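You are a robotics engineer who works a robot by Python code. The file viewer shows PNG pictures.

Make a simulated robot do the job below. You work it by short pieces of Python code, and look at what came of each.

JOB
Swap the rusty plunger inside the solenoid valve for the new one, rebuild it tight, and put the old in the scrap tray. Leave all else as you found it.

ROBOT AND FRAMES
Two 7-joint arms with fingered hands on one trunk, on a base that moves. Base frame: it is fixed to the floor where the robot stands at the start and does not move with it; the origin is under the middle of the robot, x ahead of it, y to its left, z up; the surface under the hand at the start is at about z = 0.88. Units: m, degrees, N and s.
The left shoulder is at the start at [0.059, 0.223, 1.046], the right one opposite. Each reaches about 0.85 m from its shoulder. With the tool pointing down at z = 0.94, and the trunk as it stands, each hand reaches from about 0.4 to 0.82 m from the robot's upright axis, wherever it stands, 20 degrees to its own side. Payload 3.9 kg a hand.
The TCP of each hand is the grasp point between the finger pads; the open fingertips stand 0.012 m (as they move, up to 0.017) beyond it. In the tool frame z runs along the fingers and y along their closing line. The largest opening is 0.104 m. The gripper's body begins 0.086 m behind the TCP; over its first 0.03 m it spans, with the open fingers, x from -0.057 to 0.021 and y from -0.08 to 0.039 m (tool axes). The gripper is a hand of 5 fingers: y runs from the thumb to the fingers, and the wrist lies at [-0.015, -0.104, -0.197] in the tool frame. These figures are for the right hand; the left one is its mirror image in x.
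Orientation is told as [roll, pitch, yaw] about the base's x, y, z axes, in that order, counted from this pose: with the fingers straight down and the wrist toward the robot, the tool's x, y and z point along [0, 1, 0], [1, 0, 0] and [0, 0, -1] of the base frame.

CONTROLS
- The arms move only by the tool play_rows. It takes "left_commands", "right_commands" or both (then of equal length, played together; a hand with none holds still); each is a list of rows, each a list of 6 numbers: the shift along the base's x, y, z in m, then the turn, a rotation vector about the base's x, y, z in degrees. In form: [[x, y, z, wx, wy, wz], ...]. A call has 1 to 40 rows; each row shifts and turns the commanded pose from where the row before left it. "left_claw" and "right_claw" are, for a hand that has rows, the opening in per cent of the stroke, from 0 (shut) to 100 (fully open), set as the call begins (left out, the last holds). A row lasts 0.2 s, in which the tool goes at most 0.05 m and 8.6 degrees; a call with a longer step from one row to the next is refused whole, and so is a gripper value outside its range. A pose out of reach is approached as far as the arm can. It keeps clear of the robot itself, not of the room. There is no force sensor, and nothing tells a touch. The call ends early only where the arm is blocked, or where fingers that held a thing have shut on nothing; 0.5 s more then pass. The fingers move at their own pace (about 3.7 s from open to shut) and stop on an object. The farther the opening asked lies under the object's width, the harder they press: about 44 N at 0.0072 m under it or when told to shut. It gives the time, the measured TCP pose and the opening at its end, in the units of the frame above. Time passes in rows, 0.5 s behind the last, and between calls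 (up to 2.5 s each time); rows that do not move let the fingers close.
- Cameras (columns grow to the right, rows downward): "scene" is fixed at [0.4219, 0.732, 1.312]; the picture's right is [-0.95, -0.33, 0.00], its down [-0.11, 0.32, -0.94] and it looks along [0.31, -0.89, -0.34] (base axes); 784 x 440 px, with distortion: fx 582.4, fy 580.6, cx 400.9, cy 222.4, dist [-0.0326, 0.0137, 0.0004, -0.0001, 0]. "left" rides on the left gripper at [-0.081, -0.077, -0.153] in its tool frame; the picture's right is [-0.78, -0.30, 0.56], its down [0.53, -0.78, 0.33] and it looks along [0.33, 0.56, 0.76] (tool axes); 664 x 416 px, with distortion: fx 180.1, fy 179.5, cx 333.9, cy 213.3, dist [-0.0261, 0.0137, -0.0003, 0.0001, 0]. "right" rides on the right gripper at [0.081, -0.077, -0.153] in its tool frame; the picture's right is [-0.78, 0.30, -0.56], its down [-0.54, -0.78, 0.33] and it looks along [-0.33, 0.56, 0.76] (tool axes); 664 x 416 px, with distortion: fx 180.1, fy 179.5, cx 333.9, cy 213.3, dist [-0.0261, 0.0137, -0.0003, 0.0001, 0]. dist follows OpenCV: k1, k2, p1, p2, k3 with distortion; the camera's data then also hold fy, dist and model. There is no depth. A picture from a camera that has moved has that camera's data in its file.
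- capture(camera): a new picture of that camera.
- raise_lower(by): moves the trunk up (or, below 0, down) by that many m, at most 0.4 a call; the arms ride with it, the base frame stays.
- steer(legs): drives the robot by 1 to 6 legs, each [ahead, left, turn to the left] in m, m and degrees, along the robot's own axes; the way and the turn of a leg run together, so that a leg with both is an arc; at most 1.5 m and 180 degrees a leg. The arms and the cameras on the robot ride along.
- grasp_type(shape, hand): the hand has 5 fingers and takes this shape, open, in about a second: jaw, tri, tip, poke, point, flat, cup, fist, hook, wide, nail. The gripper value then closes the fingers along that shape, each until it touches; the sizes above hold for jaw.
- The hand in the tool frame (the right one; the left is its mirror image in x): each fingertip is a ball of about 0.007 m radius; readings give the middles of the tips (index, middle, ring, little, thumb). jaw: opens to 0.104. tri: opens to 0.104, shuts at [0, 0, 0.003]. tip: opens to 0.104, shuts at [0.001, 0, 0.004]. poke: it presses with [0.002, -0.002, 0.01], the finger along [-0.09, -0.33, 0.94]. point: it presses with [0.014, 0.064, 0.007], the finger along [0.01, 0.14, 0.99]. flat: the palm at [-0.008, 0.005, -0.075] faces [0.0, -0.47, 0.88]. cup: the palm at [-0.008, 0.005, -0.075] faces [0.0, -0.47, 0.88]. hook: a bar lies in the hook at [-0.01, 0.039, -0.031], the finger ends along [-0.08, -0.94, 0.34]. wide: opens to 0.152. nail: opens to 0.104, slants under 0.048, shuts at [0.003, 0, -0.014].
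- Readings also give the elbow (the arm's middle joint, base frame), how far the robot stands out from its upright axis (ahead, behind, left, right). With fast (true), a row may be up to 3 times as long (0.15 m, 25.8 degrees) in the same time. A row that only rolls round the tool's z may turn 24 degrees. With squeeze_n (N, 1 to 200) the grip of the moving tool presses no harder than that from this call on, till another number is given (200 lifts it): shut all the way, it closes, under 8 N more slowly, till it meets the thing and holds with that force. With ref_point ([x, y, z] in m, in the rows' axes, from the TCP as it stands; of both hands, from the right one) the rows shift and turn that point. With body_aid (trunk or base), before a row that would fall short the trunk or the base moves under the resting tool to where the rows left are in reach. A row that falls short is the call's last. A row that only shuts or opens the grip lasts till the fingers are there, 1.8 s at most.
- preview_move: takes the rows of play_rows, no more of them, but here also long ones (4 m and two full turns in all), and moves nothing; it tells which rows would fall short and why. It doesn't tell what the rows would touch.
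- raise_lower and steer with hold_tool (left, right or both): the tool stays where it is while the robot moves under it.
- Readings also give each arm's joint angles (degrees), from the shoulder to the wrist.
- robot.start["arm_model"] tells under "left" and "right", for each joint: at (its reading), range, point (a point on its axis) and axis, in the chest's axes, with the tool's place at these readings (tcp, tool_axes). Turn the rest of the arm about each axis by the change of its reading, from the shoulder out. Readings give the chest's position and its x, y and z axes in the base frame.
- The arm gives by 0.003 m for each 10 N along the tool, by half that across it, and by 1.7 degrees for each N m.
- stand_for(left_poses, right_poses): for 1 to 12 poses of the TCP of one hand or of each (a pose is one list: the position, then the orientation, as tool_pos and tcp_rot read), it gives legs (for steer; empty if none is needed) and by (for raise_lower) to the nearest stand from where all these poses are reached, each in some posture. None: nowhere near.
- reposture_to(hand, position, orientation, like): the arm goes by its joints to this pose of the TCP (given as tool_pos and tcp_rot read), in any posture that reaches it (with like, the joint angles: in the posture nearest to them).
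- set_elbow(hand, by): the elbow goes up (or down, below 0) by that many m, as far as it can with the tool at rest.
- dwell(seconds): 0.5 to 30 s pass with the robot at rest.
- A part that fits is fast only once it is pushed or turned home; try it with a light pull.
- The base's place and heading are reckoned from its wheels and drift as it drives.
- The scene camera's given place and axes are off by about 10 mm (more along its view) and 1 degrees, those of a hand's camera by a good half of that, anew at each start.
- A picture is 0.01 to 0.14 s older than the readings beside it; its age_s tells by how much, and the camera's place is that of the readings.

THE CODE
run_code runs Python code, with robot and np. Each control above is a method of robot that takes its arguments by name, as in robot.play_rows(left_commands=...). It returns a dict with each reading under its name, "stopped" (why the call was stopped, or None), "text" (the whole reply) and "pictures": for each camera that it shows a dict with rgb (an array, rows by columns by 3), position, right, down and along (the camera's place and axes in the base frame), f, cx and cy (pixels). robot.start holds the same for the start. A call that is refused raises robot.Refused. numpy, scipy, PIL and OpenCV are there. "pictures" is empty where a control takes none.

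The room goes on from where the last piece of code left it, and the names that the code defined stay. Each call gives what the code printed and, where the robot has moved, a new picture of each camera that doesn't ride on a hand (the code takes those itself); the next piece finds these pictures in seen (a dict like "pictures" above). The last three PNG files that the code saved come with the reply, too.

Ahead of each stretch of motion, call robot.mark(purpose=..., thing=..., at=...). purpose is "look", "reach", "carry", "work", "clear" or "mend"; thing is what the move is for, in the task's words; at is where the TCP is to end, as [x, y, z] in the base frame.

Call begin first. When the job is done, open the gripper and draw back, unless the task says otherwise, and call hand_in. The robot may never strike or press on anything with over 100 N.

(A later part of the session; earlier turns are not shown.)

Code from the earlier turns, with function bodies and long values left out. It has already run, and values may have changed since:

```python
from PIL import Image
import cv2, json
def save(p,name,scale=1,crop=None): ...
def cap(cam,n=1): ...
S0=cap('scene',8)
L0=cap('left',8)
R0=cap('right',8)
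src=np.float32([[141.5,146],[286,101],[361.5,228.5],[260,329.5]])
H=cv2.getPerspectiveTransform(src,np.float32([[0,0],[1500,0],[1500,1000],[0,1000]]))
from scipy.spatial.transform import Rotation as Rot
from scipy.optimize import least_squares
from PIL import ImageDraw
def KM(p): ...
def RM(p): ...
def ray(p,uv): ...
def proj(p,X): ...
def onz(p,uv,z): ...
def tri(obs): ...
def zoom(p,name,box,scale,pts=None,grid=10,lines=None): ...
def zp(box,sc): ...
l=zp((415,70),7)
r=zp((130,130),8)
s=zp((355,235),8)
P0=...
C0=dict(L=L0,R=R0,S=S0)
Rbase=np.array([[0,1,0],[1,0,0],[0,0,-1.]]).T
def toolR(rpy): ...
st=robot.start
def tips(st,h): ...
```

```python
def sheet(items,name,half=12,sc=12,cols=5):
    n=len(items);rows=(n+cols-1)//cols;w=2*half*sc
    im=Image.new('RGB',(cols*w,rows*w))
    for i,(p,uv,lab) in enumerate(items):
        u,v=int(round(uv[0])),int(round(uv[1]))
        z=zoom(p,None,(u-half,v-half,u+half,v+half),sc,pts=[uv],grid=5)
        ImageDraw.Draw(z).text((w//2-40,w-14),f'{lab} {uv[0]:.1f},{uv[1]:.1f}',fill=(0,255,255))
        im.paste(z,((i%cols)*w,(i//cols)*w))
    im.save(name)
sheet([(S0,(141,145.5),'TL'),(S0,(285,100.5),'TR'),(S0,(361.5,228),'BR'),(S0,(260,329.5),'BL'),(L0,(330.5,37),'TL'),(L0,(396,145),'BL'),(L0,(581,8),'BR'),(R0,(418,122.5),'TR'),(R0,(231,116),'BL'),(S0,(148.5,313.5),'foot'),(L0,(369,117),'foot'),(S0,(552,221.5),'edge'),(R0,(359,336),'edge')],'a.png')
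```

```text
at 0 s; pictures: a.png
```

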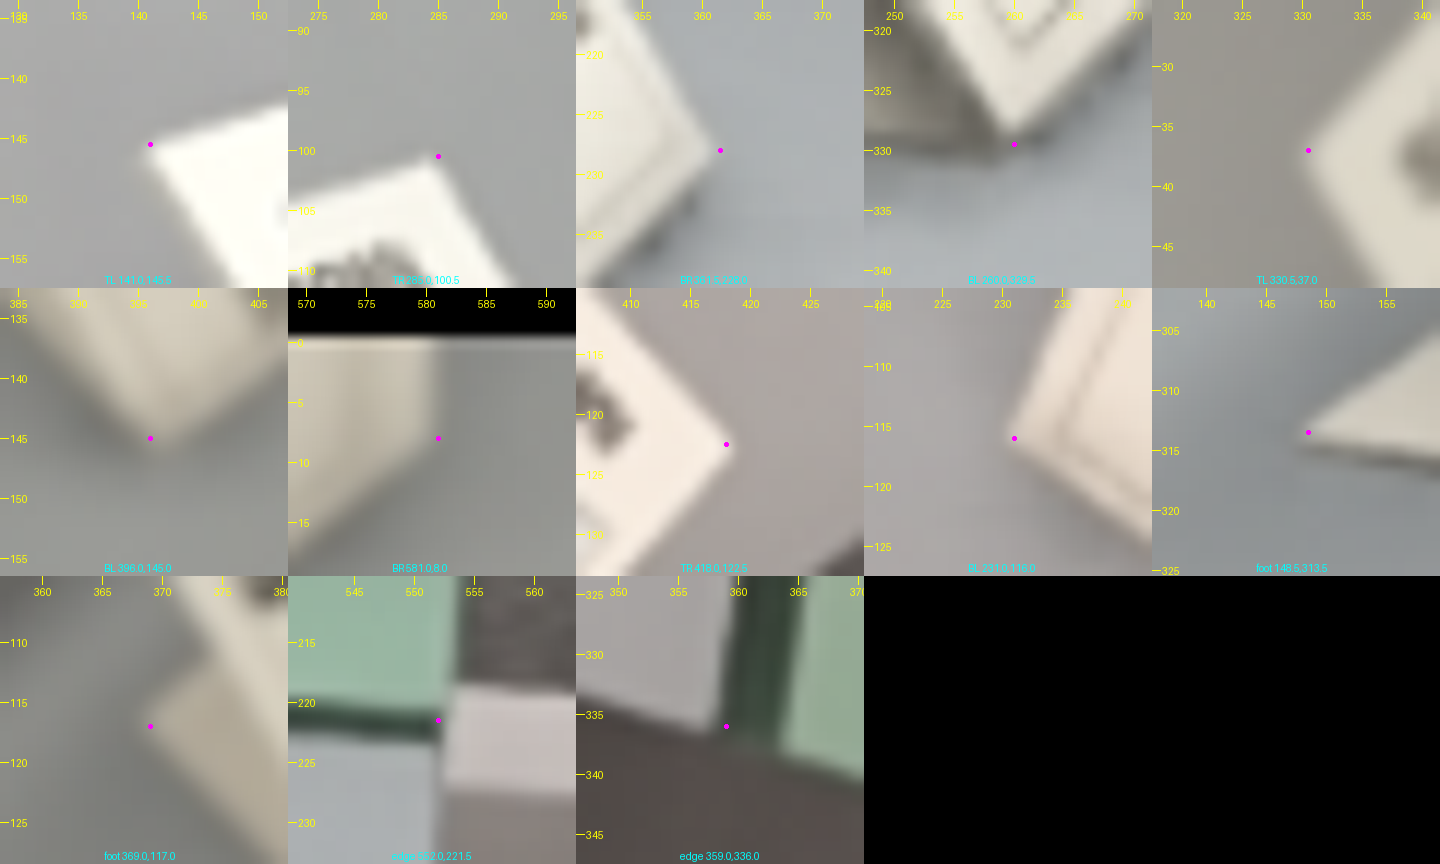

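```python
S0['cam']='S';L0['cam']='L';R0['cam']='R'
P0.update({'bTL':dict(S=(140.6,145.7),L=(330.3,37.5)),'bTR':dict(S=(284.8,100.7),R=(418.7,123)),'bBR':dict(S=(361,228.2),L=(580.7,8.2)),
 'bBL':dict(S=(259.7,329.2),L=(396.7,146.2),R=(230.5,116.3)),'foot':dict(S=(147.8,313.8),L=(367.8,116.8)),'edge':dict(S=(552,223.6),R=(357.8,337)),'edge2':dict(S=(552.8,220.7),R=(363.4,338.3))})
OBS=[]  # (pic, name, uv, sigma)
for k,v in P0.items():
    for c,uv in v.items(): OBS.append((C0[c],k,uv,0.5))
FIX=[]  # (pic, X, uv, sigma)
s=zp((320,60),5); r=zp((280,170),7); l=zp((260,170),7)
tl=tips(st,'left');tr=tips(st,'right')
FIX+=[(S0,tl[4],s(914,724),1),(S0,tr[4],s(1166,327),.7),(S0,tl[3],s(173,620),1.2),(S0,tl[2],s(192,703),1.2),(S0,tl[1],s(236,697),1.2),(S0,tl[0],s(278,662),1.2)]
FIX+=[(R0,tr[0],r(430,260),.6),(R0,tr[1],r(500,308),.6),(R0,tr[2],r(577,343),.6),(R0,tr[4],r(234,965),1)]
FIX+=[(L0,tl[0],l(456,218),.6),(L0,tl[1],l(385,270),.6),(L0,tl[2],l(302,304),.6),(L0,tl[4],l(653,930),1)]
CAL={c:np.zeros(6) for c in 'SLR'}
def cor(p,cal=None):
    x=(cal or CAL)[p['cam']]; R=RM(p); q=dict(p)
    q['position']=np.array(p['position'])+R.T@x[:3]
    R2=Rot.from_rotvec(x[3:]).as_matrix()@R
    q['right'],q['down'],q['along']=R2; return q
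LM={}
EXTRA=[]
def BA(verbose=True):
    names=sorted({o[1] for o in OBS})
    for n in names:
        if n not in LM: LM[n]=tri([(cor(o[0]),o[2]) for o in OBS if o[1]==n])[0]
    x0=np.concatenate([CAL[c] for c in 'SLR']+[LM[n] for n in names])
    def un(x): return {c:x[6*i:6*i+6] for i,c in enumerate('SLR')},{n:x[18+3*i:21+3*i] for i,n in enumerate(names)}
    def f(x):
        cal,lm=un(x); res=[]; cache={}
        def g(p):
            if id(p) not in cache: cache[id(p)]=cor(p,cal)
            return cache[id(p)]
        for p,n,uv,sg in OBS: res+=list((proj(g(p),lm[n])[0]-uv)/sg)
        for p,X,uv,sg in FIX: res+=list((proj(g(p),X)[0]-uv)/sg)
        res+=list(cal['S']/[.008,.008,.015,.012,.012,.012])
        for c in 'LR': res+=list(cal[c]/[.004,.004,.007,.007,.007,.007])
        for e in EXTRA: res+=list(e(lm))
        return np.array(res)
    sol=least_squares(f,x0,x_scale=0.01,loss='soft_l1',f_scale=2)
    cal,lm=un(sol.x); CAL.update(cal); LM.update(lm)
    cov=np.linalg.inv(sol.jac.T@sol.jac); sd=un(np.sqrt(np.diag(cov)))
    rr=f(sol.x)
    if verbose:
        for c in 'SLR': print(c,(cal[c][:3]*1000).round(1),np.degrees(cal[c][3:]).round(2),(sd[0][c][:3]*1000).round(1))
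        for n in names: print(n,lm[n].round(4),(sd[1][n]*1000).round(1))
        for i,o in enumerate(OBS+FIX):
            e=rr[2*i:2*i+2]*o[3]
            if np.linalg.norm(e)>1.5*o[3]: print('res',o[0]['cam'],o[1],e.round(1))
        print('rms',np.sqrt(np.mean(rr**2)))
EXTRA.append(lambda lm:[(lm[a][2]-lm['cNL'][2])/.0005 for a in('cNR','cFL','cFR')]+[(lm['edge'][2]-lm['gNL'][2])/.002,(lm['foot'][2]-.002-lm['edge'][2])/.002])
BA()
```

```text
S [ 6.6  4.7 -0.2] [ 0.27 -0.15 -1.05] [1.4 1.4 2.8]
L [-1.7  1.3 -6.7] [ 0.48 -0.73  0.93] [0.9 1.1 1.3]
R [ 3.8 -2.1 -9.5] [-0.32  0.12 -0.53] [1.  1.1 1.2]
bBL [0.8434 0.1105 0.8836] [1.9 1.4 2.2]
bBR [ 0.8587 -0.3088  0.884 ] [3.2 4.3 3.4]
bTL [0.9945 0.1163 1.1431] [2.9 1.7 1.7]
bTR [ 1.0088 -0.3021  1.1428] [3.3 2.6 2.2]
cFL [0.6795 0.1251 0.8895] [1.3 1.1 1.6]
cFR [ 0.6878 -0.0127  0.8896] [1.4 1.4 1.7]
cNL [0.5804 0.1186 0.8896] [1.1 1.1 1.6]
cNR [ 0.5894 -0.0199  0.8896] [1.2 1.2 1.6]
edge [ 0.4853 -0.4553  0.8807] [1.7 3.9 2.6]
edge2 [ 0.4863 -0.4755  0.8799] [1.7 4.7 3.3]
foot [1.0323 0.1203 0.8827] [3.6 2.2 2.7]
gFL [ 0.7295 -0.1167  0.8823] [1.7 1.7 2.2]
gNL [ 0.6793 -0.1202  0.8812] [1.7 1.7 2.7]
gNR [ 0.6826 -0.1691  0.884 ] [1.9 2.1 3.2]
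nut [0.6352 0.0527 1.007 ] [0.9 0.9 1.2]
pl [ 0.7057 -0.1428  0.9318] [1.6 1.7 2. ]
sFL [0.6688 0.1129 0.8933] [1.4 1.4 1.9]
sNL [0.5929 0.1086 0.8939] [1.1 1.1 1.6]
sNR [ 0.5998 -0.0071  0.8936] [1.2 1.2 1.7]
rms 0.5039239759226741
at 0 s; pictures: none, as the robot has not moved
```

```python
def circ(c,rad,z=None,n=48,R=None):
    a=np.linspace(0,2*np.pi,n+1); z=c[2] if z is None else z
    d=np.c_[rad*np.cos(a),rad*np.sin(a),np.zeros(n+1)]
    if R is not None: d=d@R.T
    return d+[c[0],c[1],z]
V=LM['nut'][:2].copy()
Sc=cor(S0)
def zfront(p,uv,c,rad):
    o,d=ray(p,uv); D=np.linalg.norm(c[:2]-o[:2])-rad; return o[2]+d[2]*D/np.linalg.norm(d[:2])
s=zp((355,235),8)
dist=lambda z:(np.r_[V,z]-Sc['position'])@Sc['along']
for nm,a,b,z in [('nut',360,535,1.0),('washer',345,552,.99),('coil',336,568,.97),('knurl',347,564,.94),('hole',421,473,1.007)]:
    print(nm,(b-a)/8/582.4*dist(z))
for nm,v,rad in [('nut top',166,.0165),('nut bot',228,.0165),('wash top',250,.0195),('wash bot',283,.0195),('coil top',294,.022),('coil bot',503,.022),('knurl bot',588,.021),('boss bot',620,.022)]:
    print(nm,zfront(Sc,s(447,v),V,rad))
print('pl',(437-386)/8/582.4*((LM['pl']-Sc['position'])@Sc['along']))
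cs=[(.0165,1.007),(.0165,.9945),(.0195,.992),(.0195,.986),(.022,.985),(.022,.941),(.021,.924)]
zoom(S0,'s.png',(380,235,445,330),12,lines=[proj(Sc,circ(V,a,b)) for a,b in cs])
zoom(S0,'s2.png',(380,235,445,330),12)
for uv in [(273,227),(321,251),(309,294),(248,272)]: print(onz(cor(R0),uv,.915))
```

```text
nut 0.029138028512815613
washer 0.034618603879949306
coil 0.03914138274613971
knurl 0.0370902244364562
hole 0.00863134435983529
nut top 1.0070639382291637
nut bot 0.9960082499163614
wash top 0.993416243251702
wash bot 0.9874899230115968
coil top 0.9866674749764823
coil bot 0.9484355977362666
knurl bot 0.9319532524622527
boss bot 0.9264341656176289
pl 0.010884176236669721
[ 0.61991805 -0.12676385  0.915     ]
[ 0.62707231 -0.25757596  0.915     ]
[ 0.52479426 -0.2665932   0.915     ]
[ 0.5148411  -0.12873892  0.915     ]
at 0 s; pictures: s.png, s2.png
```

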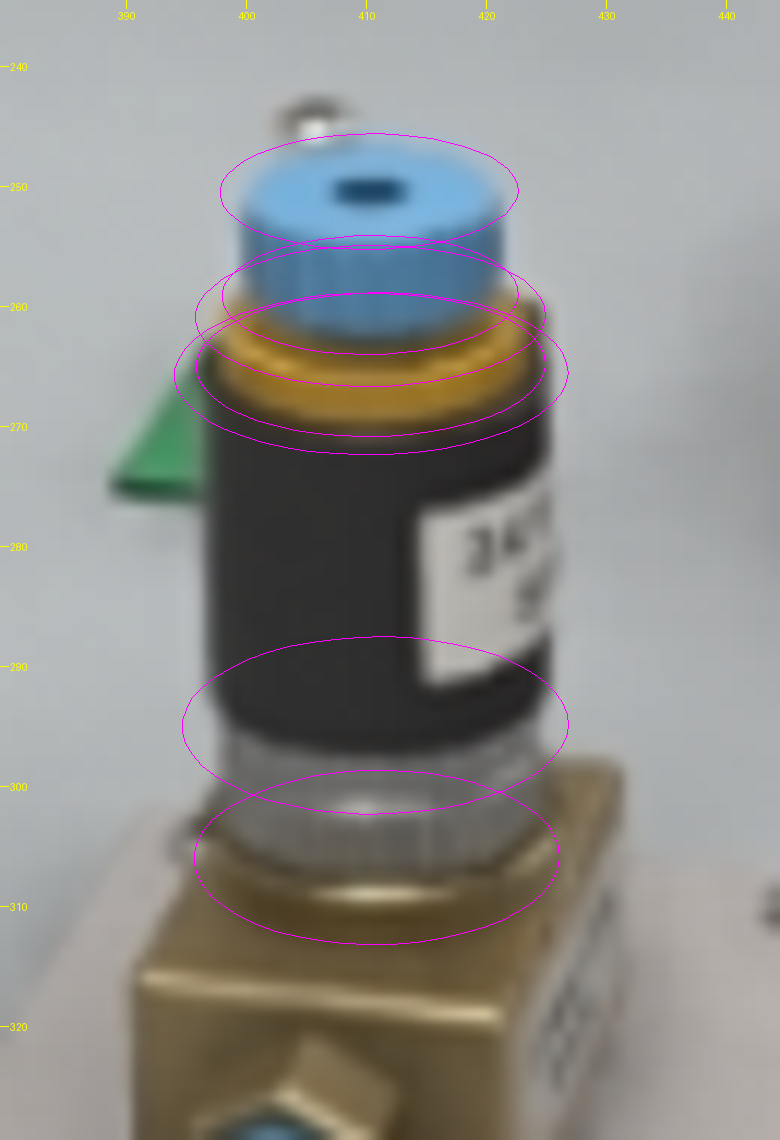

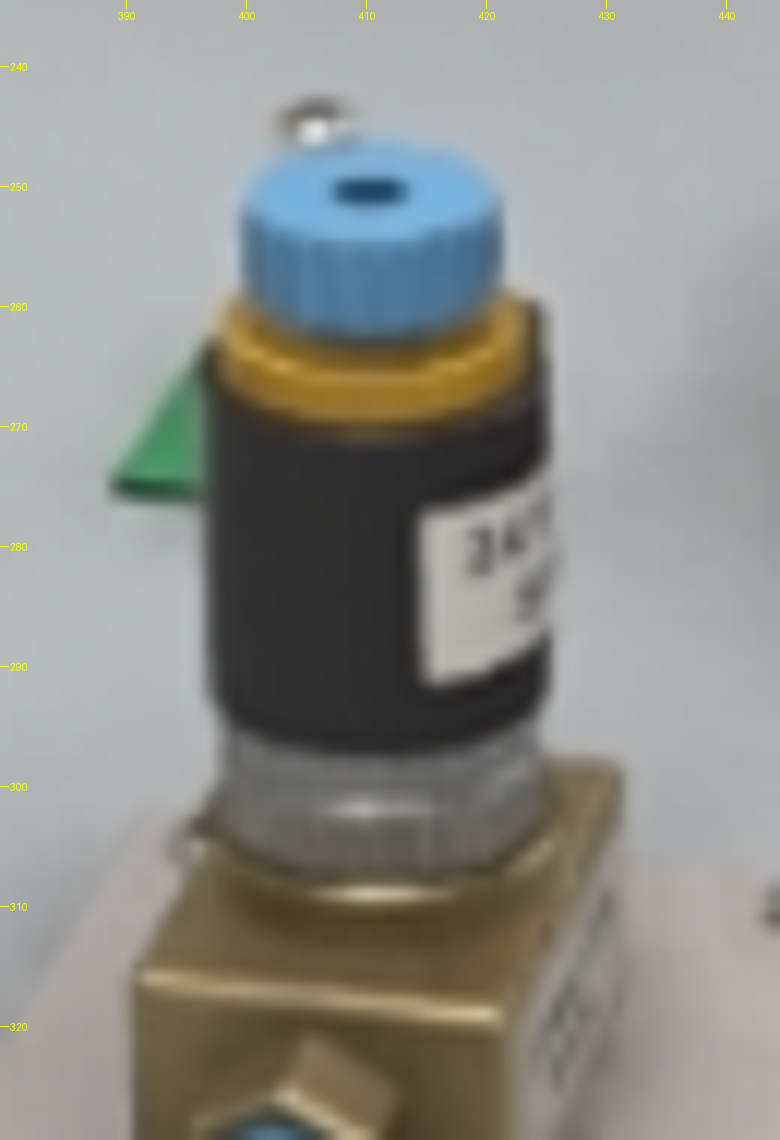

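```python
p0=np.array(st['right_tool_pos'])
for z in (1.006,0.943):
  for sg in (1,-1):
    rows=[list(np.r_[V,1.08]-p0)+[0,0,0],[0,0,z-1.08,0,0,0]]+[[0,0,0,0,0,10*sg]]*18
    o=robot.preview_move(right_commands=rows); print(z,sg,o['text'])
print(o.keys())
for ys in [(-45,90),(-60,120),(-30,150),(-90,90)]:
    print(ys,robot.stand_for(right_poses=[[V[0],V[1],z,0,0,y] for z in (1.006,.943) for y in np.linspace(*ys,5)]+[[.706,-.143,.925,0,0,0]])['text'])
```

```text
1.006 1 right hand would fall short: row 7, 8, 9, 10, 11, 12, 13, 14, 15, 16, 17, 18, 19, 20 (row 7: joint 7 at its end (1 is at the shoulder); short by 0.0 m and 5.0 degrees; no clear posture reaches the last pose from here; it does with the base 0.2 m ahead and 0.0 to the left; with body_aid the robot looks for a place from which the rows are in reach)
right fingertips at the last pose, as now bent (base frame): [[0.576, 0.046, 1.003], [0.575, 0.063, 1.002], [0.575, 0.08, 1.006], [0.577, 0.095, 1.025], [0.693, 0.052, 1.004]]
1.006 -1 right hand would fall short: row 8, 9, 10, 11, 12, 13, 14, 15, 16, 17, 18, 19, 20 (row 8: the arm would meet the robot's body; short by 0.001 m and 10.0 degrees; no clear posture reaches the last pose from here; it does with the base 0.2 m ahead and 0.0 to the left; with body_aid the robot looks for a place from which the rows are in reach)
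right fingertips at the last pose, as now bent (base frame): [[0.576, 0.046, 1.003], [0.575, 0.063, 1.002], [0.575, 0.08, 1.006], [0.577, 0.095, 1.025], [0.693, 0.052, 1.004]]
0.943 1 right hand would fall short: row 7, 8, 9, 10, 11, 12, 13, 14, 15, 16, 17, 18, 19, 20 (row 7: joint 7 at its end (1 is at the shoulder); short by 0.0 m and 3.0 degrees; no clear posture reaches the last pose from here; it does with the base 0.2 m ahead and 0.0 to the left; with body_aid the robot looks for a place from which the rows are in reach)
right fingertips at the last pose, as now bent (base frame): [[0.576, 0.046, 0.94], [0.575, 0.063, 0.939], [0.575, 0.08, 0.943], [0.577, 0.095, 0.962], [0.693, 0.052, 0.941]]
0.943 -1 right hand would fall short: row 8, 9, 10, 11, 12, 13, 14, 15, 16, 17, 18, 19, 20 (row 8: the arm would meet the robot's body; short by 0.0 m and 3.0 degrees; no clear posture reaches the last pose from here; it does with the base 0.2 m ahead and 0.0 to the left; with body_aid the robot looks for a place from which the rows are in reach)
right fingertips at the last pose, as now bent (base frame): [[0.576, 0.046, 0.94], [0.575, 0.063, 0.939], [0.575, 0.08, 0.943], [0.577, 0.095, 0.962], [0.693, 0.052, 0.941]]
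dict_keys(['stopped', 'text', 'right hand would fall short', 'right fingertips at the last pose, as now bent (base frame)', 'pictures'])
(-45, 90) legs: [[0.15, 0.0, 0.0]]
by: 0.0
(-60, 120) legs: [[0.225, 0.0, 0.0]]
by: 0.0
(-30, 150) legs: [[0.225, 0.075, 0.0]]
by: 0.0
(-90, 90) legs: [[0.15, 0.15, 0.0]]
by: 0.0
at 0 s; pictures: scene
```

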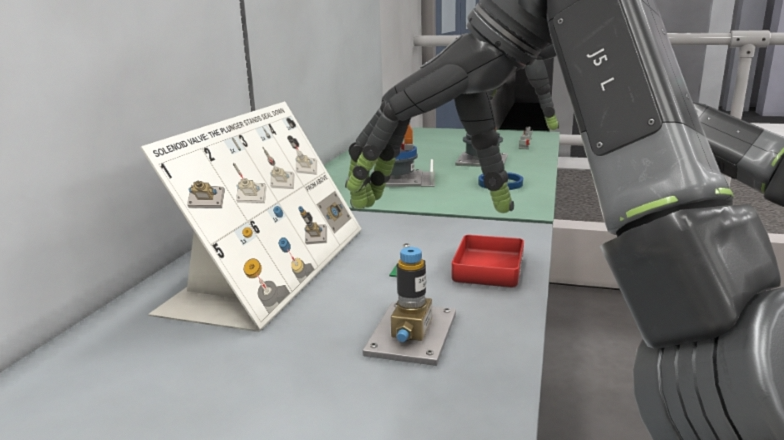

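```python
AM=robot.start['arm_model']
def rodr(a,t):
    K=np.array([[0,-a[2],a[1]],[a[2],0,-a[0]],[-a[1],a[0],0]]); return np.eye(3)+np.sin(t)*K+(1-np.cos(t))*K@K
def fk(h,q,cp,ca):
    m=AM[h]; R=np.eye(3); t=np.zeros(3); pts=[];axs=[]
    for i in range(7):
        a=np.array(m['axis'][i]); a=a/np.linalg.norm(a); p=np.array(m['point'][i])
        pts.append(R@p+t);axs.append(R@a)
        Ri=rodr(a,np.radians(q[i]-m['at'][i])); t=t+R@(p-Ri@p); R=R@Ri
    C=np.array(ca).T
    return cp+C@(R@m['tcp']+t), C@R@np.array(m['tool_axes']).T, cp+np.array(pts)@C.T, np.array(axs)@C.T
def ik(h,p,R,q0,cp,ca,it=60):
    lo,hi=np.array(AM[h]['range']).T; q=np.array(q0,float)
    for _ in range(it):
        P,Rr,pts,ax=fk(h,q,cp,ca)
        e=np.r_[p-P,0.3*Rot.from_matrix(R@Rr.T).as_rotvec()]
        if np.linalg.norm(e)<3e-4: break
        J=np.vstack([np.cross(ax,P-pts).T,0.3*ax.T])
        for k in range(3):
            dq=np.degrees(J.T@np.linalg.solve(J@J.T+1e-4*np.eye(6),e))
            b=((q<=lo+1.01)&(dq<0))|((q>=hi-1.01)&(dq>0))
            if not b.any(): break
            J[:,b]=0
        dq*=min(1,15/max(1e-9,np.abs(dq).max())); q=np.clip(q+dq,lo+1,hi-1)
    return q,np.linalg.norm(e)
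cp=np.array(st['chest position']);ca=st['chest axes']
print(fk('right',st['right_joint angles'],cp,ca)[:2])
def yr(h,q0,P,cp,ca):
    q,e=ik(h,P,toolR([0,0,0]),q0,cp,ca); out=[]
    for sg in(-1,1):
        qq=q.copy(); y=0
        while abs(y)<200:
            q2,e=ik(h,P,toolR([0,0,y+5*sg]),qq,cp,ca,25)
            if e>1e-3: break
            qq=q2;y+=5*sg
        out.append((y,qq.round().astype(int).tolist()))
    return out
qr=np.array(st['right_joint angles']); qf=qr.copy(); qf[4]+=180;qf[5]*=-1;qf[6]+=180
for d in [(0,0,0),(.08,0,0),(.08,.12,0),(.15,.15,0),(0,0,.1),(.08,.12,.1)]:
    for nm,h,q in(('R','right',qr),('Rflip','right',qf),('L','left',st['left_joint angles'])):
        print(d,nm,yr(h,q,np.r_[V,1.005],cp+d,ca))
print(onz(cor(R0),(140,330),0.25),onz(cor(R0),(140,330),0.15),tri([(cor(R0),(152,333)),(cor(L0),(508,345))]))
```

```text
(array([ 0.53527209, -0.16884171,  1.14523577]), array([[-1.20078266e-03,  9.99995804e-01,  2.16963061e-03],
       [ 9.99999328e-01,  1.12970426e-03,  5.94485378e-04],
       [ 6.68796753e-04,  2.17022369e-03, -9.99996392e-01]]))
(0, 0, 0) R [(-50, [117, -22, -88, 24, -117, 104, -92]), (40, [104, 5, -63, 61, -109, 79, -167])]
(0, 0, 0) Rflip [(-45, [113, -19, -75, 32, 49, -107, 85]), (85, [108, -7, -55, 23, 91, -89, -53])]
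(0, 0, 0) L [(-100, [112, -4, -48, 7, 89, -104, -80]), (80, [119, -15, -105, 23, 80, -114, 107])]
(0.08, 0, 0) R [(-75, [128, -21, -113, 39, -78, 114, -57]), (55, [101, 13, -62, 80, -101, 82, -170])]
(0.08, 0, 0) Rflip [(-75, [128, -21, -114, 38, 102, -114, 123]), (130, [111, -13, -57, 16, 102, -112, -89])]
(0.08, 0, 0) L [(-145, [121, 0, -117, 27, 157, -114, -111]), (105, [135, -14, -138, 45, 131, -114, 140])]
(0.08, 0.12, 0) R [(-110, [136, -14, -143, 44, -44, 114, -38]), (50, [101, 31, -62, 91, -95, 82, -171])]
(0.08, 0.12, 0) Rflip [(-110, [136, -14, -144, 44, 136, -114, 142]), (145, [121, 3, -114, 30, 154, -114, -111])]
(0.08, 0.12, 0) L [(-125, [108, -12, -50, 22, 96, -109, -80]), (70, [127, -22, -108, 39, 95, -114, 119])]
(0.15, 0.15, 0) R [(-200, [141, 6, -146, 62, -2, 104, 47]), (55, [94, 39, -53, 106, -92, 88, -169])]
(0.15, 0.15, 0) Rflip [(-135, [144, -5, -143, 64, 151, -112, 171]), (190, [138, 2, -140, 58, 163, -114, -155])]
(0.15, 0.15, 0) L [(-155, [114, -14, -82, 28, 131, -114, -98]), (70, [133, -21, -108, 54, 107, -114, 134])]
(0, 0, 0.1) R [(-55, [102, -20, -76, 31, -137, 106, -82]), (45, [94, 9, -69, 66, -110, 70, -171])]
(0, 0, 0.1) Rflip [(-55, [102, -20, -76, 31, 43, -106, 98]), (95, [100, -7, -60, 22, 96, -86, -67])]
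(0, 0, 0.1) L [(-110, [103, -4, -54, 7, 92, -102, -94]), (90, [107, -16, -97, 21, 69, -114, 119])]
(0.08, 0.12, 0.1) R [(-135, [122, -14, -146, 37, -36, 114, -14]), (50, [90, 34, -65, 97, -103, 73, -171])]
(0.08, 0.12, 0.1) Rflip [(-135, [122, -14, -146, 37, 144, -114, 166]), (165, [113, -1, -121, 29, 149, -114, -134])]
(0.08, 0.12, 0.1) L [(-135, [99, -12, -59, 24, 98, -107, -93]), (80, [114, -22, -106, 39, 89, -114, 134])]
[0.28050321 0.02898049 0.25      ] [0.26360074 0.03966472 0.15      ] (array([ 0.03936384,  0.08736176, -0.93334261]), [0.0428, 0.0428])
at 0 s; pictures: none, as the robot has not moved
```

```python
p0=np.array(st['left_tool_pos'])
for z in (1.006,0.943):
  for sg in (1,-1):
    rows=[list(np.r_[V,1.08]-p0)+[0,0,0],[0,0,z-1.08,0,0,0]]+[[0,0,0,0,0,10*sg]]*13
    o=robot.preview_move(left_commands=rows); print(z,sg,o['text'][:230])
```

```text
1.006 1 left hand would fall short: row 11, 12, 13, 14, 15 (row 11: joint 6 at its end (1 is at the shoulder); short by 0.001 m and 6.0 degrees; no clear posture reaches the last pose from here; it does with the base 0.2 m ahead and 0.0 t
1.006 -1 left hand would fall short: row 13, 14, 15 (row 13: the arm is stretched; short by 0.001 m and 10.0 degrees; no clear posture reaches the last pose from here; it does with the base 0.1 m ahead and 0.0 to the left; it does with the
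0.943 1 left hand would fall short: row 12, 13, 14, 15 (row 12: joint 2, 6 at its end (1 is at the shoulder); short by 0.003 m and 7.0 degrees; no clear posture reaches the last pose from here; it does with the base 0.2 m ahead and 0.0 to
0.943 -1 left hand would fall short: row 14, 15 (row 14: the arm is stretched; short by 0.002 m and 12.0 degrees; no clear posture reaches the last pose from here; it does with the base 0.1 m ahead and 0.0 to the left; it does with the too
at 0 s; pictures: scene
```

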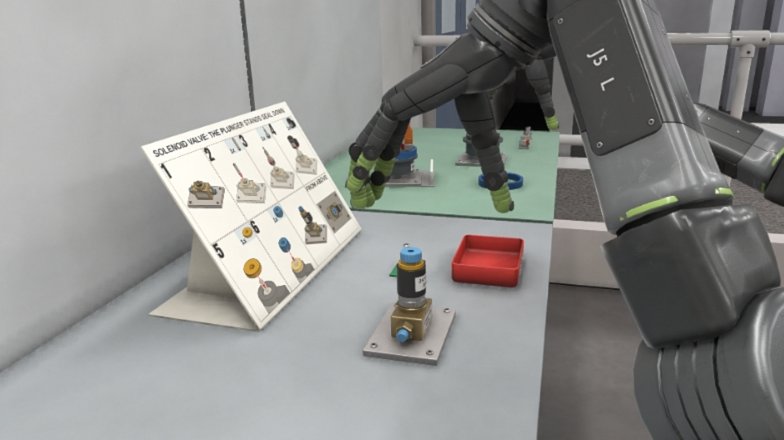

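```python
from scipy.interpolate import CubicSpline, PchipInterpolator
CMD={h:[np.array(st[h+'_tool_pos'],float),Rot.from_euler('xyz',st[h+'_tcp_rot'],degrees=True)] for h in('left','right')}
LAST=st
def E(r): return Rot.from_euler('xyz',[0,0,r] if np.isscalar(r) else r,degrees=True)
def show(o,hs=('left',)):
    print('t',o['t'],'stopped',o['stopped'],'chest',o['chest position'],'base',o['robot x, y, heading'])
    for h in hs: print(h,o[h+'_tool_pos'],o[h+'_tcp_rot'],'open',o[h+'_opening'],'cmd',CMD[h][0].round(4),CMD[h][1].as_euler('xyz',degrees=True).round(1),'\n tips',o[h+'_fingertips'],'\n q',o[h+'_joint angles'])
    ex=[k for k in o if k not in st]
    for k in ex: print(k,o[k])
def path(h,wps,rot=None,v=0.035,w=7.5,nmin=2,rspan=(0,1),ease=True):
    """rows through rounded waypoints; v = top step per row"""
    p0,R0_=CMD[h]; pts=np.array([p0]+[np.array(x,float) for x in wps])
    # round the corners
    dense=[pts[0]]
    for i in range(1,len(pts)-1):
        a,b,c=pts[i-1:i+2]; la,lc=np.linalg.norm(a-b),np.linalg.norm(c-b); rr=min(.02,la/2,lc/2)
        A=b+(a-b)/la*rr;C=b+(c-b)/lc*rr
        dense+=[(1-t)**2*A+2*t*(1-t)*b+t*t*C for t in np.linspace(0,1,9)]
    dense=np.array(dense+[pts[-1]]); sl=np.r_[0,np.cumsum(np.linalg.norm(np.diff(dense,axis=0),axis=1)+1e-12)]
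    rv=np.zeros(3) if rot is None else np.degrees(((rot if isinstance(rot,Rot) else E(rot))*R0_.inv()).as_rotvec())
    n=nmin
    while True:
        k=np.arange(n)+.5; vel=np.minimum(1,np.minimum(k,n-k)/2.) if ease else np.ones(n); u=np.r_[0,np.cumsum(vel)]/vel.sum()
        P=np.array([np.interp(u*sl[-1],sl,dense[:,j]) for j in range(3)]).T
        ur=np.clip((u-rspan[0])/(rspan[1]-rspan[0]),0,1)
        rows=np.c_[np.diff(P,axis=0),np.outer(np.diff(ur),rv)]
        if np.linalg.norm(rows[:,:3],axis=1).max()<=v and np.linalg.norm(rows[:,3:],axis=1).max()<=w: return rows
        n+=1
LOG=[]
def play(left=None,right=None,lo=None,ro=None,quiet=False,**kw):
    global LAST
    rs={'left':left,'right':right}; n=max(len(x) for x in rs.values() if x is not None)
    for h,op in(('left',lo),('right',ro)):
        if rs[h] is not None:
            rs[h]=np.vstack([np.array(rs[h],float),np.zeros((n-len(rs[h]),6))]); kw[h+'_commands']=rs[h].tolist()
            if op is not None: kw[h+'_claw']=float(min(100,op/0.104*100))
    o=robot.play_rows(**kw); LAST=o; LOG.append(o)
    for h in rs:
        if rs[h] is not None:
            ref=np.array(kw.get('ref_point',[0,0,0]),float)
            for r_ in rs[h]:
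                dR=Rot.from_rotvec(np.radians(r_[3:])); ref2=dR.apply(ref)
                CMD[h]=[CMD[h][0]+r_[:3]+ref-ref2,dR*CMD[h][1]]; ref=ref2
    if not quiet or o['stopped']: show(o,[h for h in rs if rs[h] is not None])
    return o
Z=lambda n=1:np.zeros((n,6))
PICS={}
def snap(tag,n=4):
    d={}
    for c,nm in zip('SLR',('scene','left','right')):
        d[c]=cap(nm,n); d[c]['cam']=c
    d['st']=LAST; PICS[tag]=d; return d
def view(p,X,half,sc,name=None,pts=None,lines=None):
    q=cor(p); u,v=proj(q,X)[0]; hx,hy=(half,half) if np.isscalar(half) else half
    return zoom(p,name,(u-hx,v-hy,u+hx,v+hy),sc,pts=None if pts is None else proj(q,pts),lines=None if lines is None else [proj(q,x) for x in lines])
def side(ims,name):
    im=Image.new('RGB',(sum(i.width for i in ims),max(i.height for i in ims)));x=0
    for i in ims: im.paste(i,(x,0));x+=i.width
    im.save(name)
robot.mark(purpose='reach',thing='blue nut of the solenoid valve',at=[V[0],V[1],1.006])
o=robot.grasp_type(shape='tri',hand='left'); show(o)
o=play(left=path('left',[[V[0]-.005,V[1]+.012,1.075],[V[0],V[1],1.04]],-80),lo=0.046)
d=snap('a')
view(d['S'],np.r_[V,1.02],(90,80),6,'s.png',pts=tips(o,'left'))
save(d['L'],'l.png',2);save(d['R'],'r.png',2)
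```

```text
t 0.9 stopped None chest [0.0229, -0.0001, 1.052] base [0.0015, 0.0002, -0.0]
left [0.5436, 0.2653, 1.1548] [-0.1, 0.0, 0.0] open 0.1023 cmd [0.5434 0.2652 1.155 ] [-0.1  0.   0. ] 
 tips [[-0.0085, 0.0578, 0.0025], [0.0093, 0.059, 0.0048], [0.0241, -0.0076, -0.0502], [0.0358, -0.0098, -0.0553], [0.0, -0.0593, 0.0021]] 
 q [110.7, 38.6, -43.8, 85.9, 65.3, -115.3, 33.3]
t 4.2 stopped None chest [0.023, -0.0013, 1.0526] base [0.0015, 0.0002, -0.0]
left [0.6363, 0.052, 1.0382] [-0.1, 0.0, -79.8] open 0.0455 cmd [0.6352 0.0527 1.04  ] [  0.   0. -80.] 
 tips [[-0.0088, 0.0302, 0.0036], [0.0084, 0.0303, 0.0036], [0.0252, -0.0074, -0.0554], [0.0365, -0.008, -0.0617], [-0.0002, -0.0311, 0.0019]] 
 q [106.3, 9.1, -51.1, 40.8, 90.8, -95.1, -44.5]
left joints allow a turn about the tool's z of [10.0, -150.0]
at 4 s; pictures: scene, s.png, l.png, r.png
```

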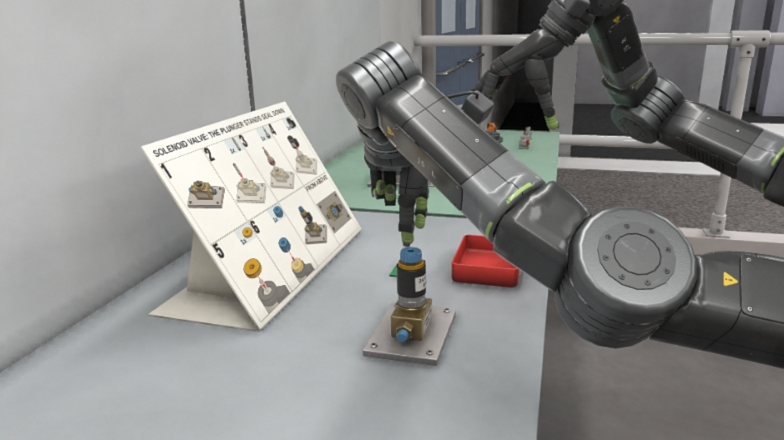

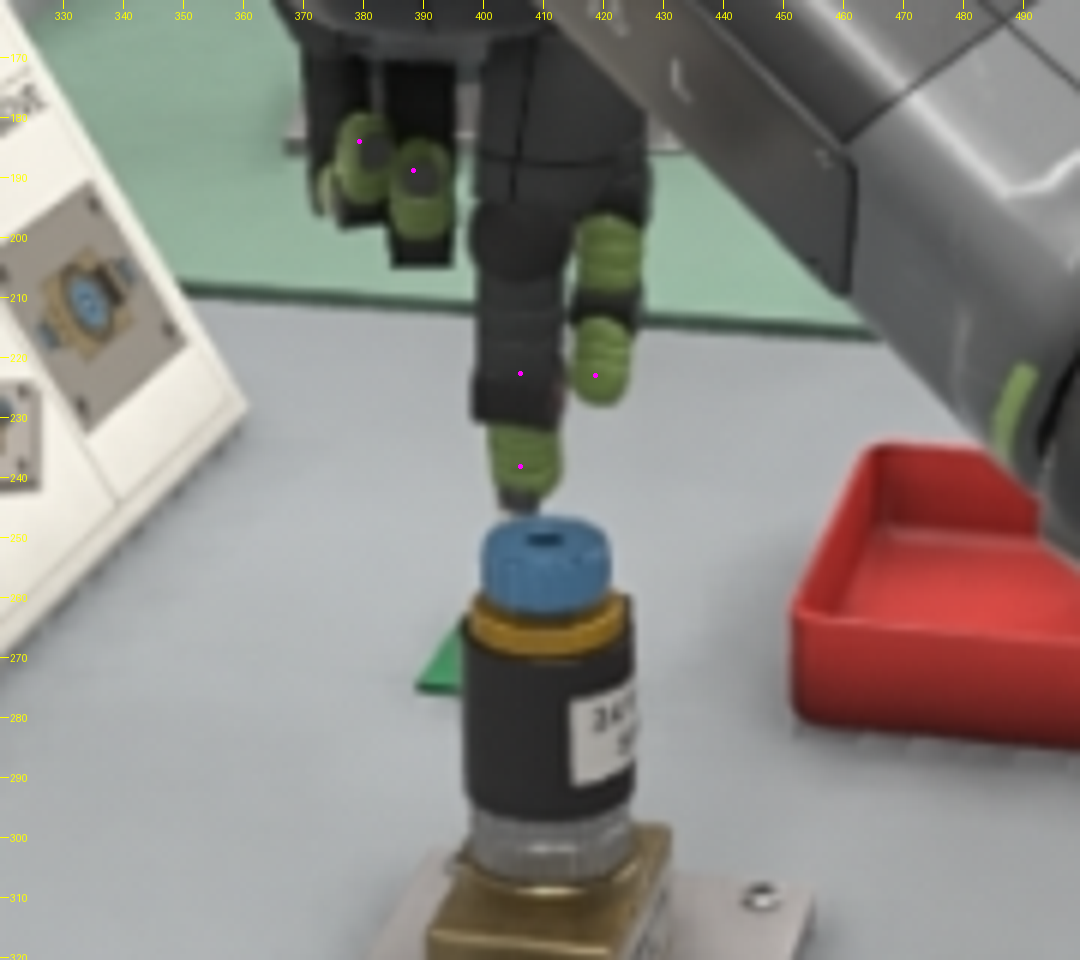

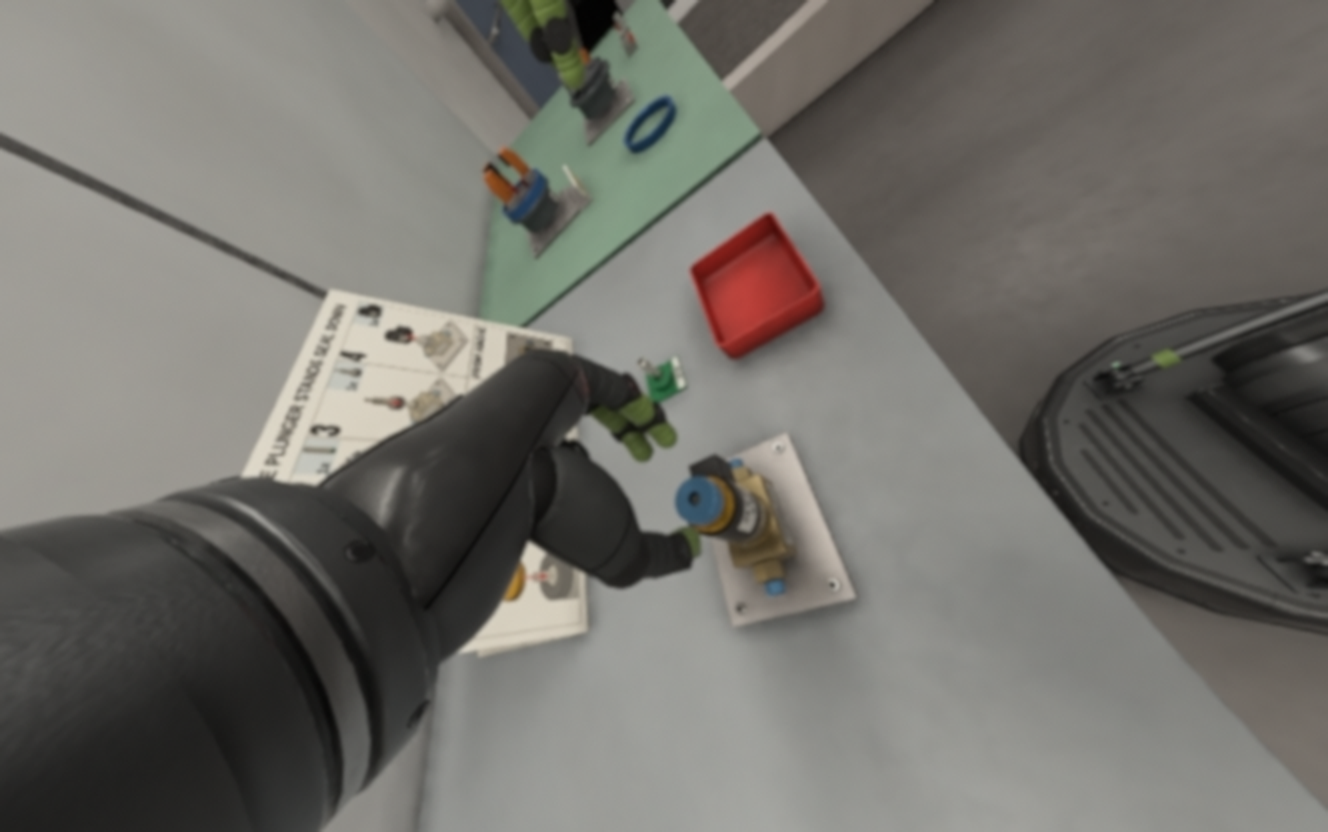

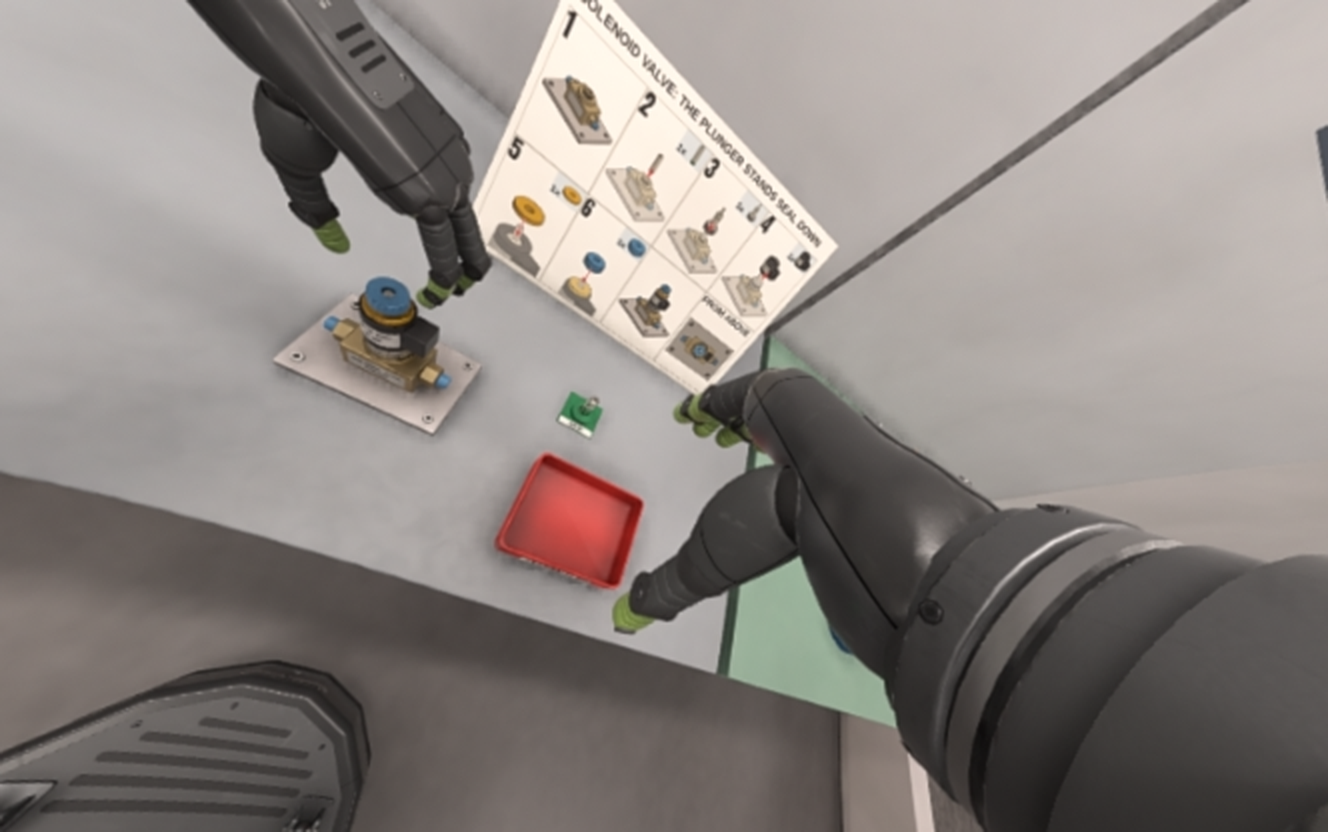

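```python
d=PICS['a'];T=tips(d['st'],'left')
it=[(d['L'],proj(cor(d['L']),LM[n])[0],n) for n in ('nut','cNL','cNR','cFL','sNL','sNR','sFL','pl','gNR','gNL','bTR','bBR','bBL','edge')]
it+=[(d[c],proj(cor(d[c]),T[i])[0],c+str(i)) for c,i in (('L',0),('L',1),('L',4),('R',4),('S',0),('S',4))]
sheet(it,'a.png')
```

```text
at 4 s; pictures: a.png
```

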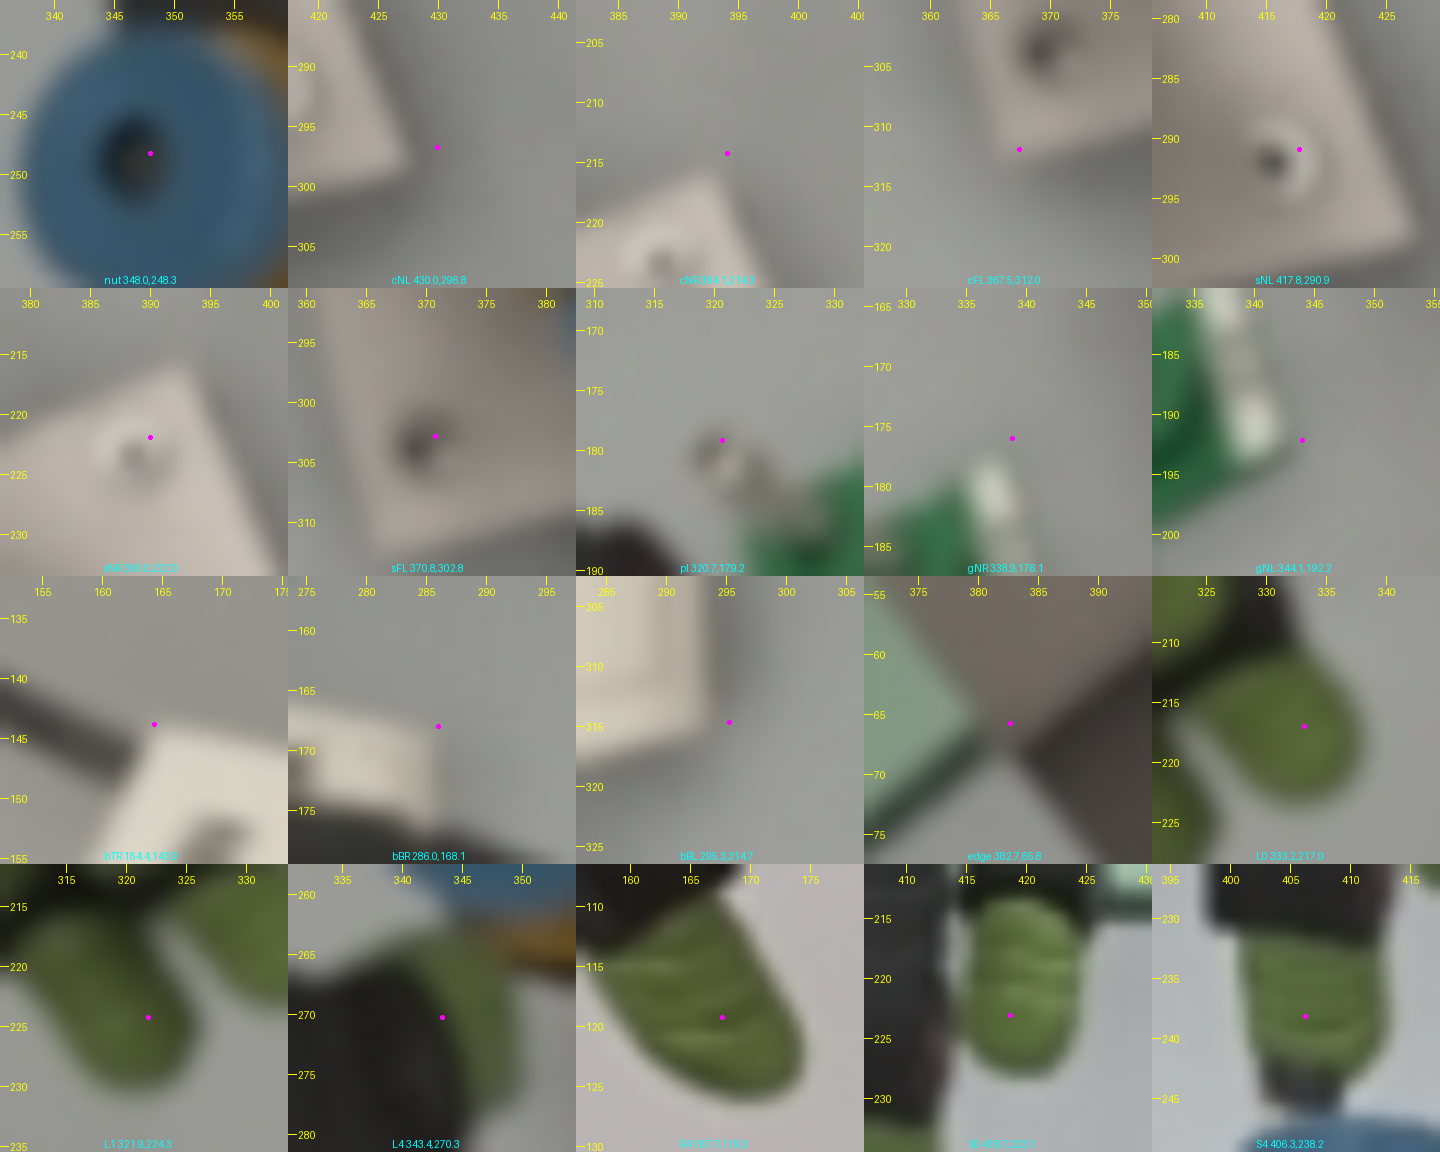

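```python
def unsheet(items,i,xy,half=12,sc=12,cols=5):
    uv=items[i][1];w=2*half*sc
    return (int(round(uv[0]))-half+(xy[0]-(i%cols)*w)/sc-.5,int(round(uv[1]))-half+(xy[1]-(i//cols)*w)/sc-.5)
xy=[(132,162),(411,171),(711,168),(1000,167),(1272,162),(132,456),(415,447),(714,455),(999,448),(1288,461),(144,727),(438,733),(708,738),(993,757),(1299,742),(141,1031),None,(740,1035),(1022,1023),(1313,1020)]
for i in range(14): OBS.append((it[i][0],it[i][2],unsheet(it,i,xy[i]),.5 if i<8 else .8))
for i,k,sg in((14,0,.5),(15,1,.5),(17,4,1.2),(18,0,.6),(19,4,.7)): FIX.append((it[i][0],T[k],unsheet(it,i,xy[i]),sg))
BA()
print((LM['cNL']+LM['cNR']+LM['cFL']+LM['cFR'])/4)
print(d['L']['position'],np.array(d['st']['left_tool_pos'])+toolR(d['st']['left_tcp_rot'])@[-0.081,-0.077,-0.153])
print(L0['position'],np.array(st['left_tool_pos'])+toolR(st['left_tcp_rot'])@[-0.081,-0.077,-0.153])
print(R0['position'],np.array(st['right_tool_pos'])+toolR(st['right_tcp_rot'])@[0.081,-0.077,-0.153])
print(d['R']['position'],d['st']['right_tool_pos'])
print(d['st']['text'])
print(robot.capture(camera='left')['text'])
```

```text
S [8.4 6.3 0.1] [ 0.08  0.07 -1.36] [1.2 1.1 2.2]
L [-0.4  1.5 -6.8] [ 0.19 -0.47  1.1 ] [0.5 0.7 0.7]
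R [ 2.8 -0.3 -9.1] [-0.81 -0.14 -0.68] [0.8 0.9 1. ]
bBL [0.8456 0.1107 0.8859] [1.3 1.  1.4]
bBR [ 0.8612 -0.3083  0.8866] [2.5 3.7 2.7]
bTL [0.9957 0.116  1.146 ] [2.3 1.6 1.1]
bTR [ 1.0102 -0.3018  1.1466] [2.7 2.4 1.3]
cFL [0.6818 0.125  0.8903] [0.7 0.6 1. ]
cFR [ 0.6903 -0.0129  0.8904] [0.9 1.1 1.1]
cNL [0.5829 0.1185 0.8903] [0.5 0.5 1. ]
cNR [ 0.5919 -0.0201  0.8903] [0.6 0.7 1.1]
edge [ 0.4888 -0.4532  0.882 ] [1.2 3.2 1.9]
edge2 [ 0.4894 -0.4734  0.8811] [1.3 4.2 2.7]
foot [1.0359 0.1195 0.8851] [2.8 2.1 1.9]
gFL [ 0.732  -0.1166  0.884 ] [1.2 1.4 1.6]
gNL [ 0.6821 -0.1202  0.8824] [1.3 1.4 2.1]
gNR [ 0.6851 -0.1687  0.8858] [1.5 1.9 2.6]
nut [0.6365 0.0524 1.0078] [0.6 0.5 0.8]
pl [ 0.7078 -0.1427  0.9332] [1.1 1.4 1.5]
sFL [0.6712 0.1123 0.8939] [0.8 0.8 1.3]
sNL [0.5954 0.108  0.8943] [0.5 0.5 1.1]
sNR [ 0.6023 -0.0072  0.8942] [0.6 0.7 1.2]
res L [0.6013     0.25939547 1.15241013] [-0.6  1.1]
res L [0.6031     0.29350066 1.15535061] [-0.5  1. ]
res R [0.63059256 0.08257248 1.03630035] [-2.1 -1. ]
rms 0.5934369610531154
[0.63669498 0.05261467 0.89033512]
[0.5441 0.1133 1.191 ] [0.54320757 0.11348651 1.19134114]
[0.4676 0.1846 1.3082] [0.4664     0.18446716 1.30814114]
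[ 0.4617 -0.0854  1.2972] [ 0.4609     -0.08736716  1.29744114]
[ 0.4619 -0.087   1.2956] [0.5381, -0.1694, 1.1431]
t: 4.2
left_tool_pos: [0.6363, 0.052, 1.0382]
left_tcp_rot: [-0.1, 0.0, -79.8]
left_opening: 0.0455
left_shape: tri
left_fingertips: [[-0.0088, 0.0302, 0.0036], [0.0084, 0.0303, 0.0036], [0.0252, -0.0074, -0.0554], [0.0365, -0.008, -0.0617], [-0.0002, -0.0311, 0.0019]]
left_joint angles: [106.3, 9.1, -51.1, 40.8, 90.8, -95.1, -44.5]
left_elbow: [0.3819, 0.2615, 1.0978]
right_tool_pos: [0.5381, -0.1694, 1.1431]
right_tcp_rot: [0.1, 0.0, 0.0]
right_opening: 0.1037
right_shape: jaw
right_fingertips: [[0.0059, 0.0583, 0.0032], [-0.0115, 0.0589, 0.0045], [-0.0277, 0.0587, 0.0001], [-0.0425, 0.0566, -0.0189], [-0.0003, -0.0592, 0.0019]]
right_joint angles: [116.6, 32.4, -56.7, 89.4, -108.5, 110.9, -131.4]
right_elbow: [0.3289, -0.3852, 1.1379]
left joints allow a turn about the tool's z of: [10.0, -150.0]
trunk travel left (down, up): [-0.171, 0.22]
robot x, y, heading: [0.0015, 0.0002, -0.0]
stands out: [0.702, 0.424, 0.338, 0.465]
chest position: [0.023, -0.0013, 1.0526]
chest axes: [[0.9846, 0.0001, -0.1747], [0.0, 1.0, 0.0005], [0.1747, -0.0005, 0.9846]]
taken
at 4 s; pictures: none, as the robot has not moved
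```

```python
V=np.array([0.6366,0.0525])
def off(h): return CMD[h][0]-np.array(LAST[h+'_tool_pos'])
def look(tag,X,hs=(45,55),hl=55,hr=40,name='v.png',pts=None,lines=None):
    d=snap(tag)
    side([view(d['S'],X,hs,6,pts=pts,lines=lines),view(d['L'],X,(45,hl),6,pts=pts,lines=lines),view(d['R'],X,(35,hr),8,pts=pts,lines=lines)],name); return d
robot.mark(purpose='reach',thing='blue nut of the solenoid valve',at=[V[0],V[1],1.0055])
o=play(left=path('left',[np.r_[V+[0,.0005],1.0055]+off('left')*[.7,.7,1]],v=.012))
o=play(left=Z(2),lo=0,squeeze_n=30)
d=look('b',np.r_[V,1.0])
```

```text
t 6.4 stopped None chest [0.023, -0.0013, 1.0526] base [0.0015, 0.0002, -0.0]
left [0.6336, 0.0523, 1.0068] [-0.1, 0.0, -79.8] open 0.0455 cmd [0.6358 0.0535 1.0073] [  0.   0. -80.] 
 tips [[-0.0088, 0.0302, 0.0036], [0.0084, 0.0303, 0.0036], [0.0252, -0.0074, -0.0554], [0.0365, -0.008, -0.0617], [-0.0002, -0.0311, 0.0019]] 
 q [101.6, 11.4, -50.9, 46.8, 89.9, -93.1, -43.2]
left joints allow a turn about the tool's z of [10.0, -160.0]
t 8.6 stopped None chest [0.0232, -0.0015, 1.0526] base [0.0015, 0.0002, -0.0]
left [0.634, 0.052, 1.0066] [-0.1, 0.0, -79.8] open 0.0185 cmd [0.6358 0.0535 1.0073] [  0.   0. -80.] 
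 tips [[-0.01, 0.0157, 0.0039], [0.009, 0.0174, 0.0033], [0.0237, -0.0069, -0.062], [0.0356, -0.0064, -0.0671], [-0.0015, -0.0163, 0.0015]] 
 q [101.6, 11.4, -50.9, 46.9, 89.9, -93.0, -43.1]
left joints allow a turn about the tool's z of [10.0, -160.0]
at 9 s; pictures: scene, v.png
```

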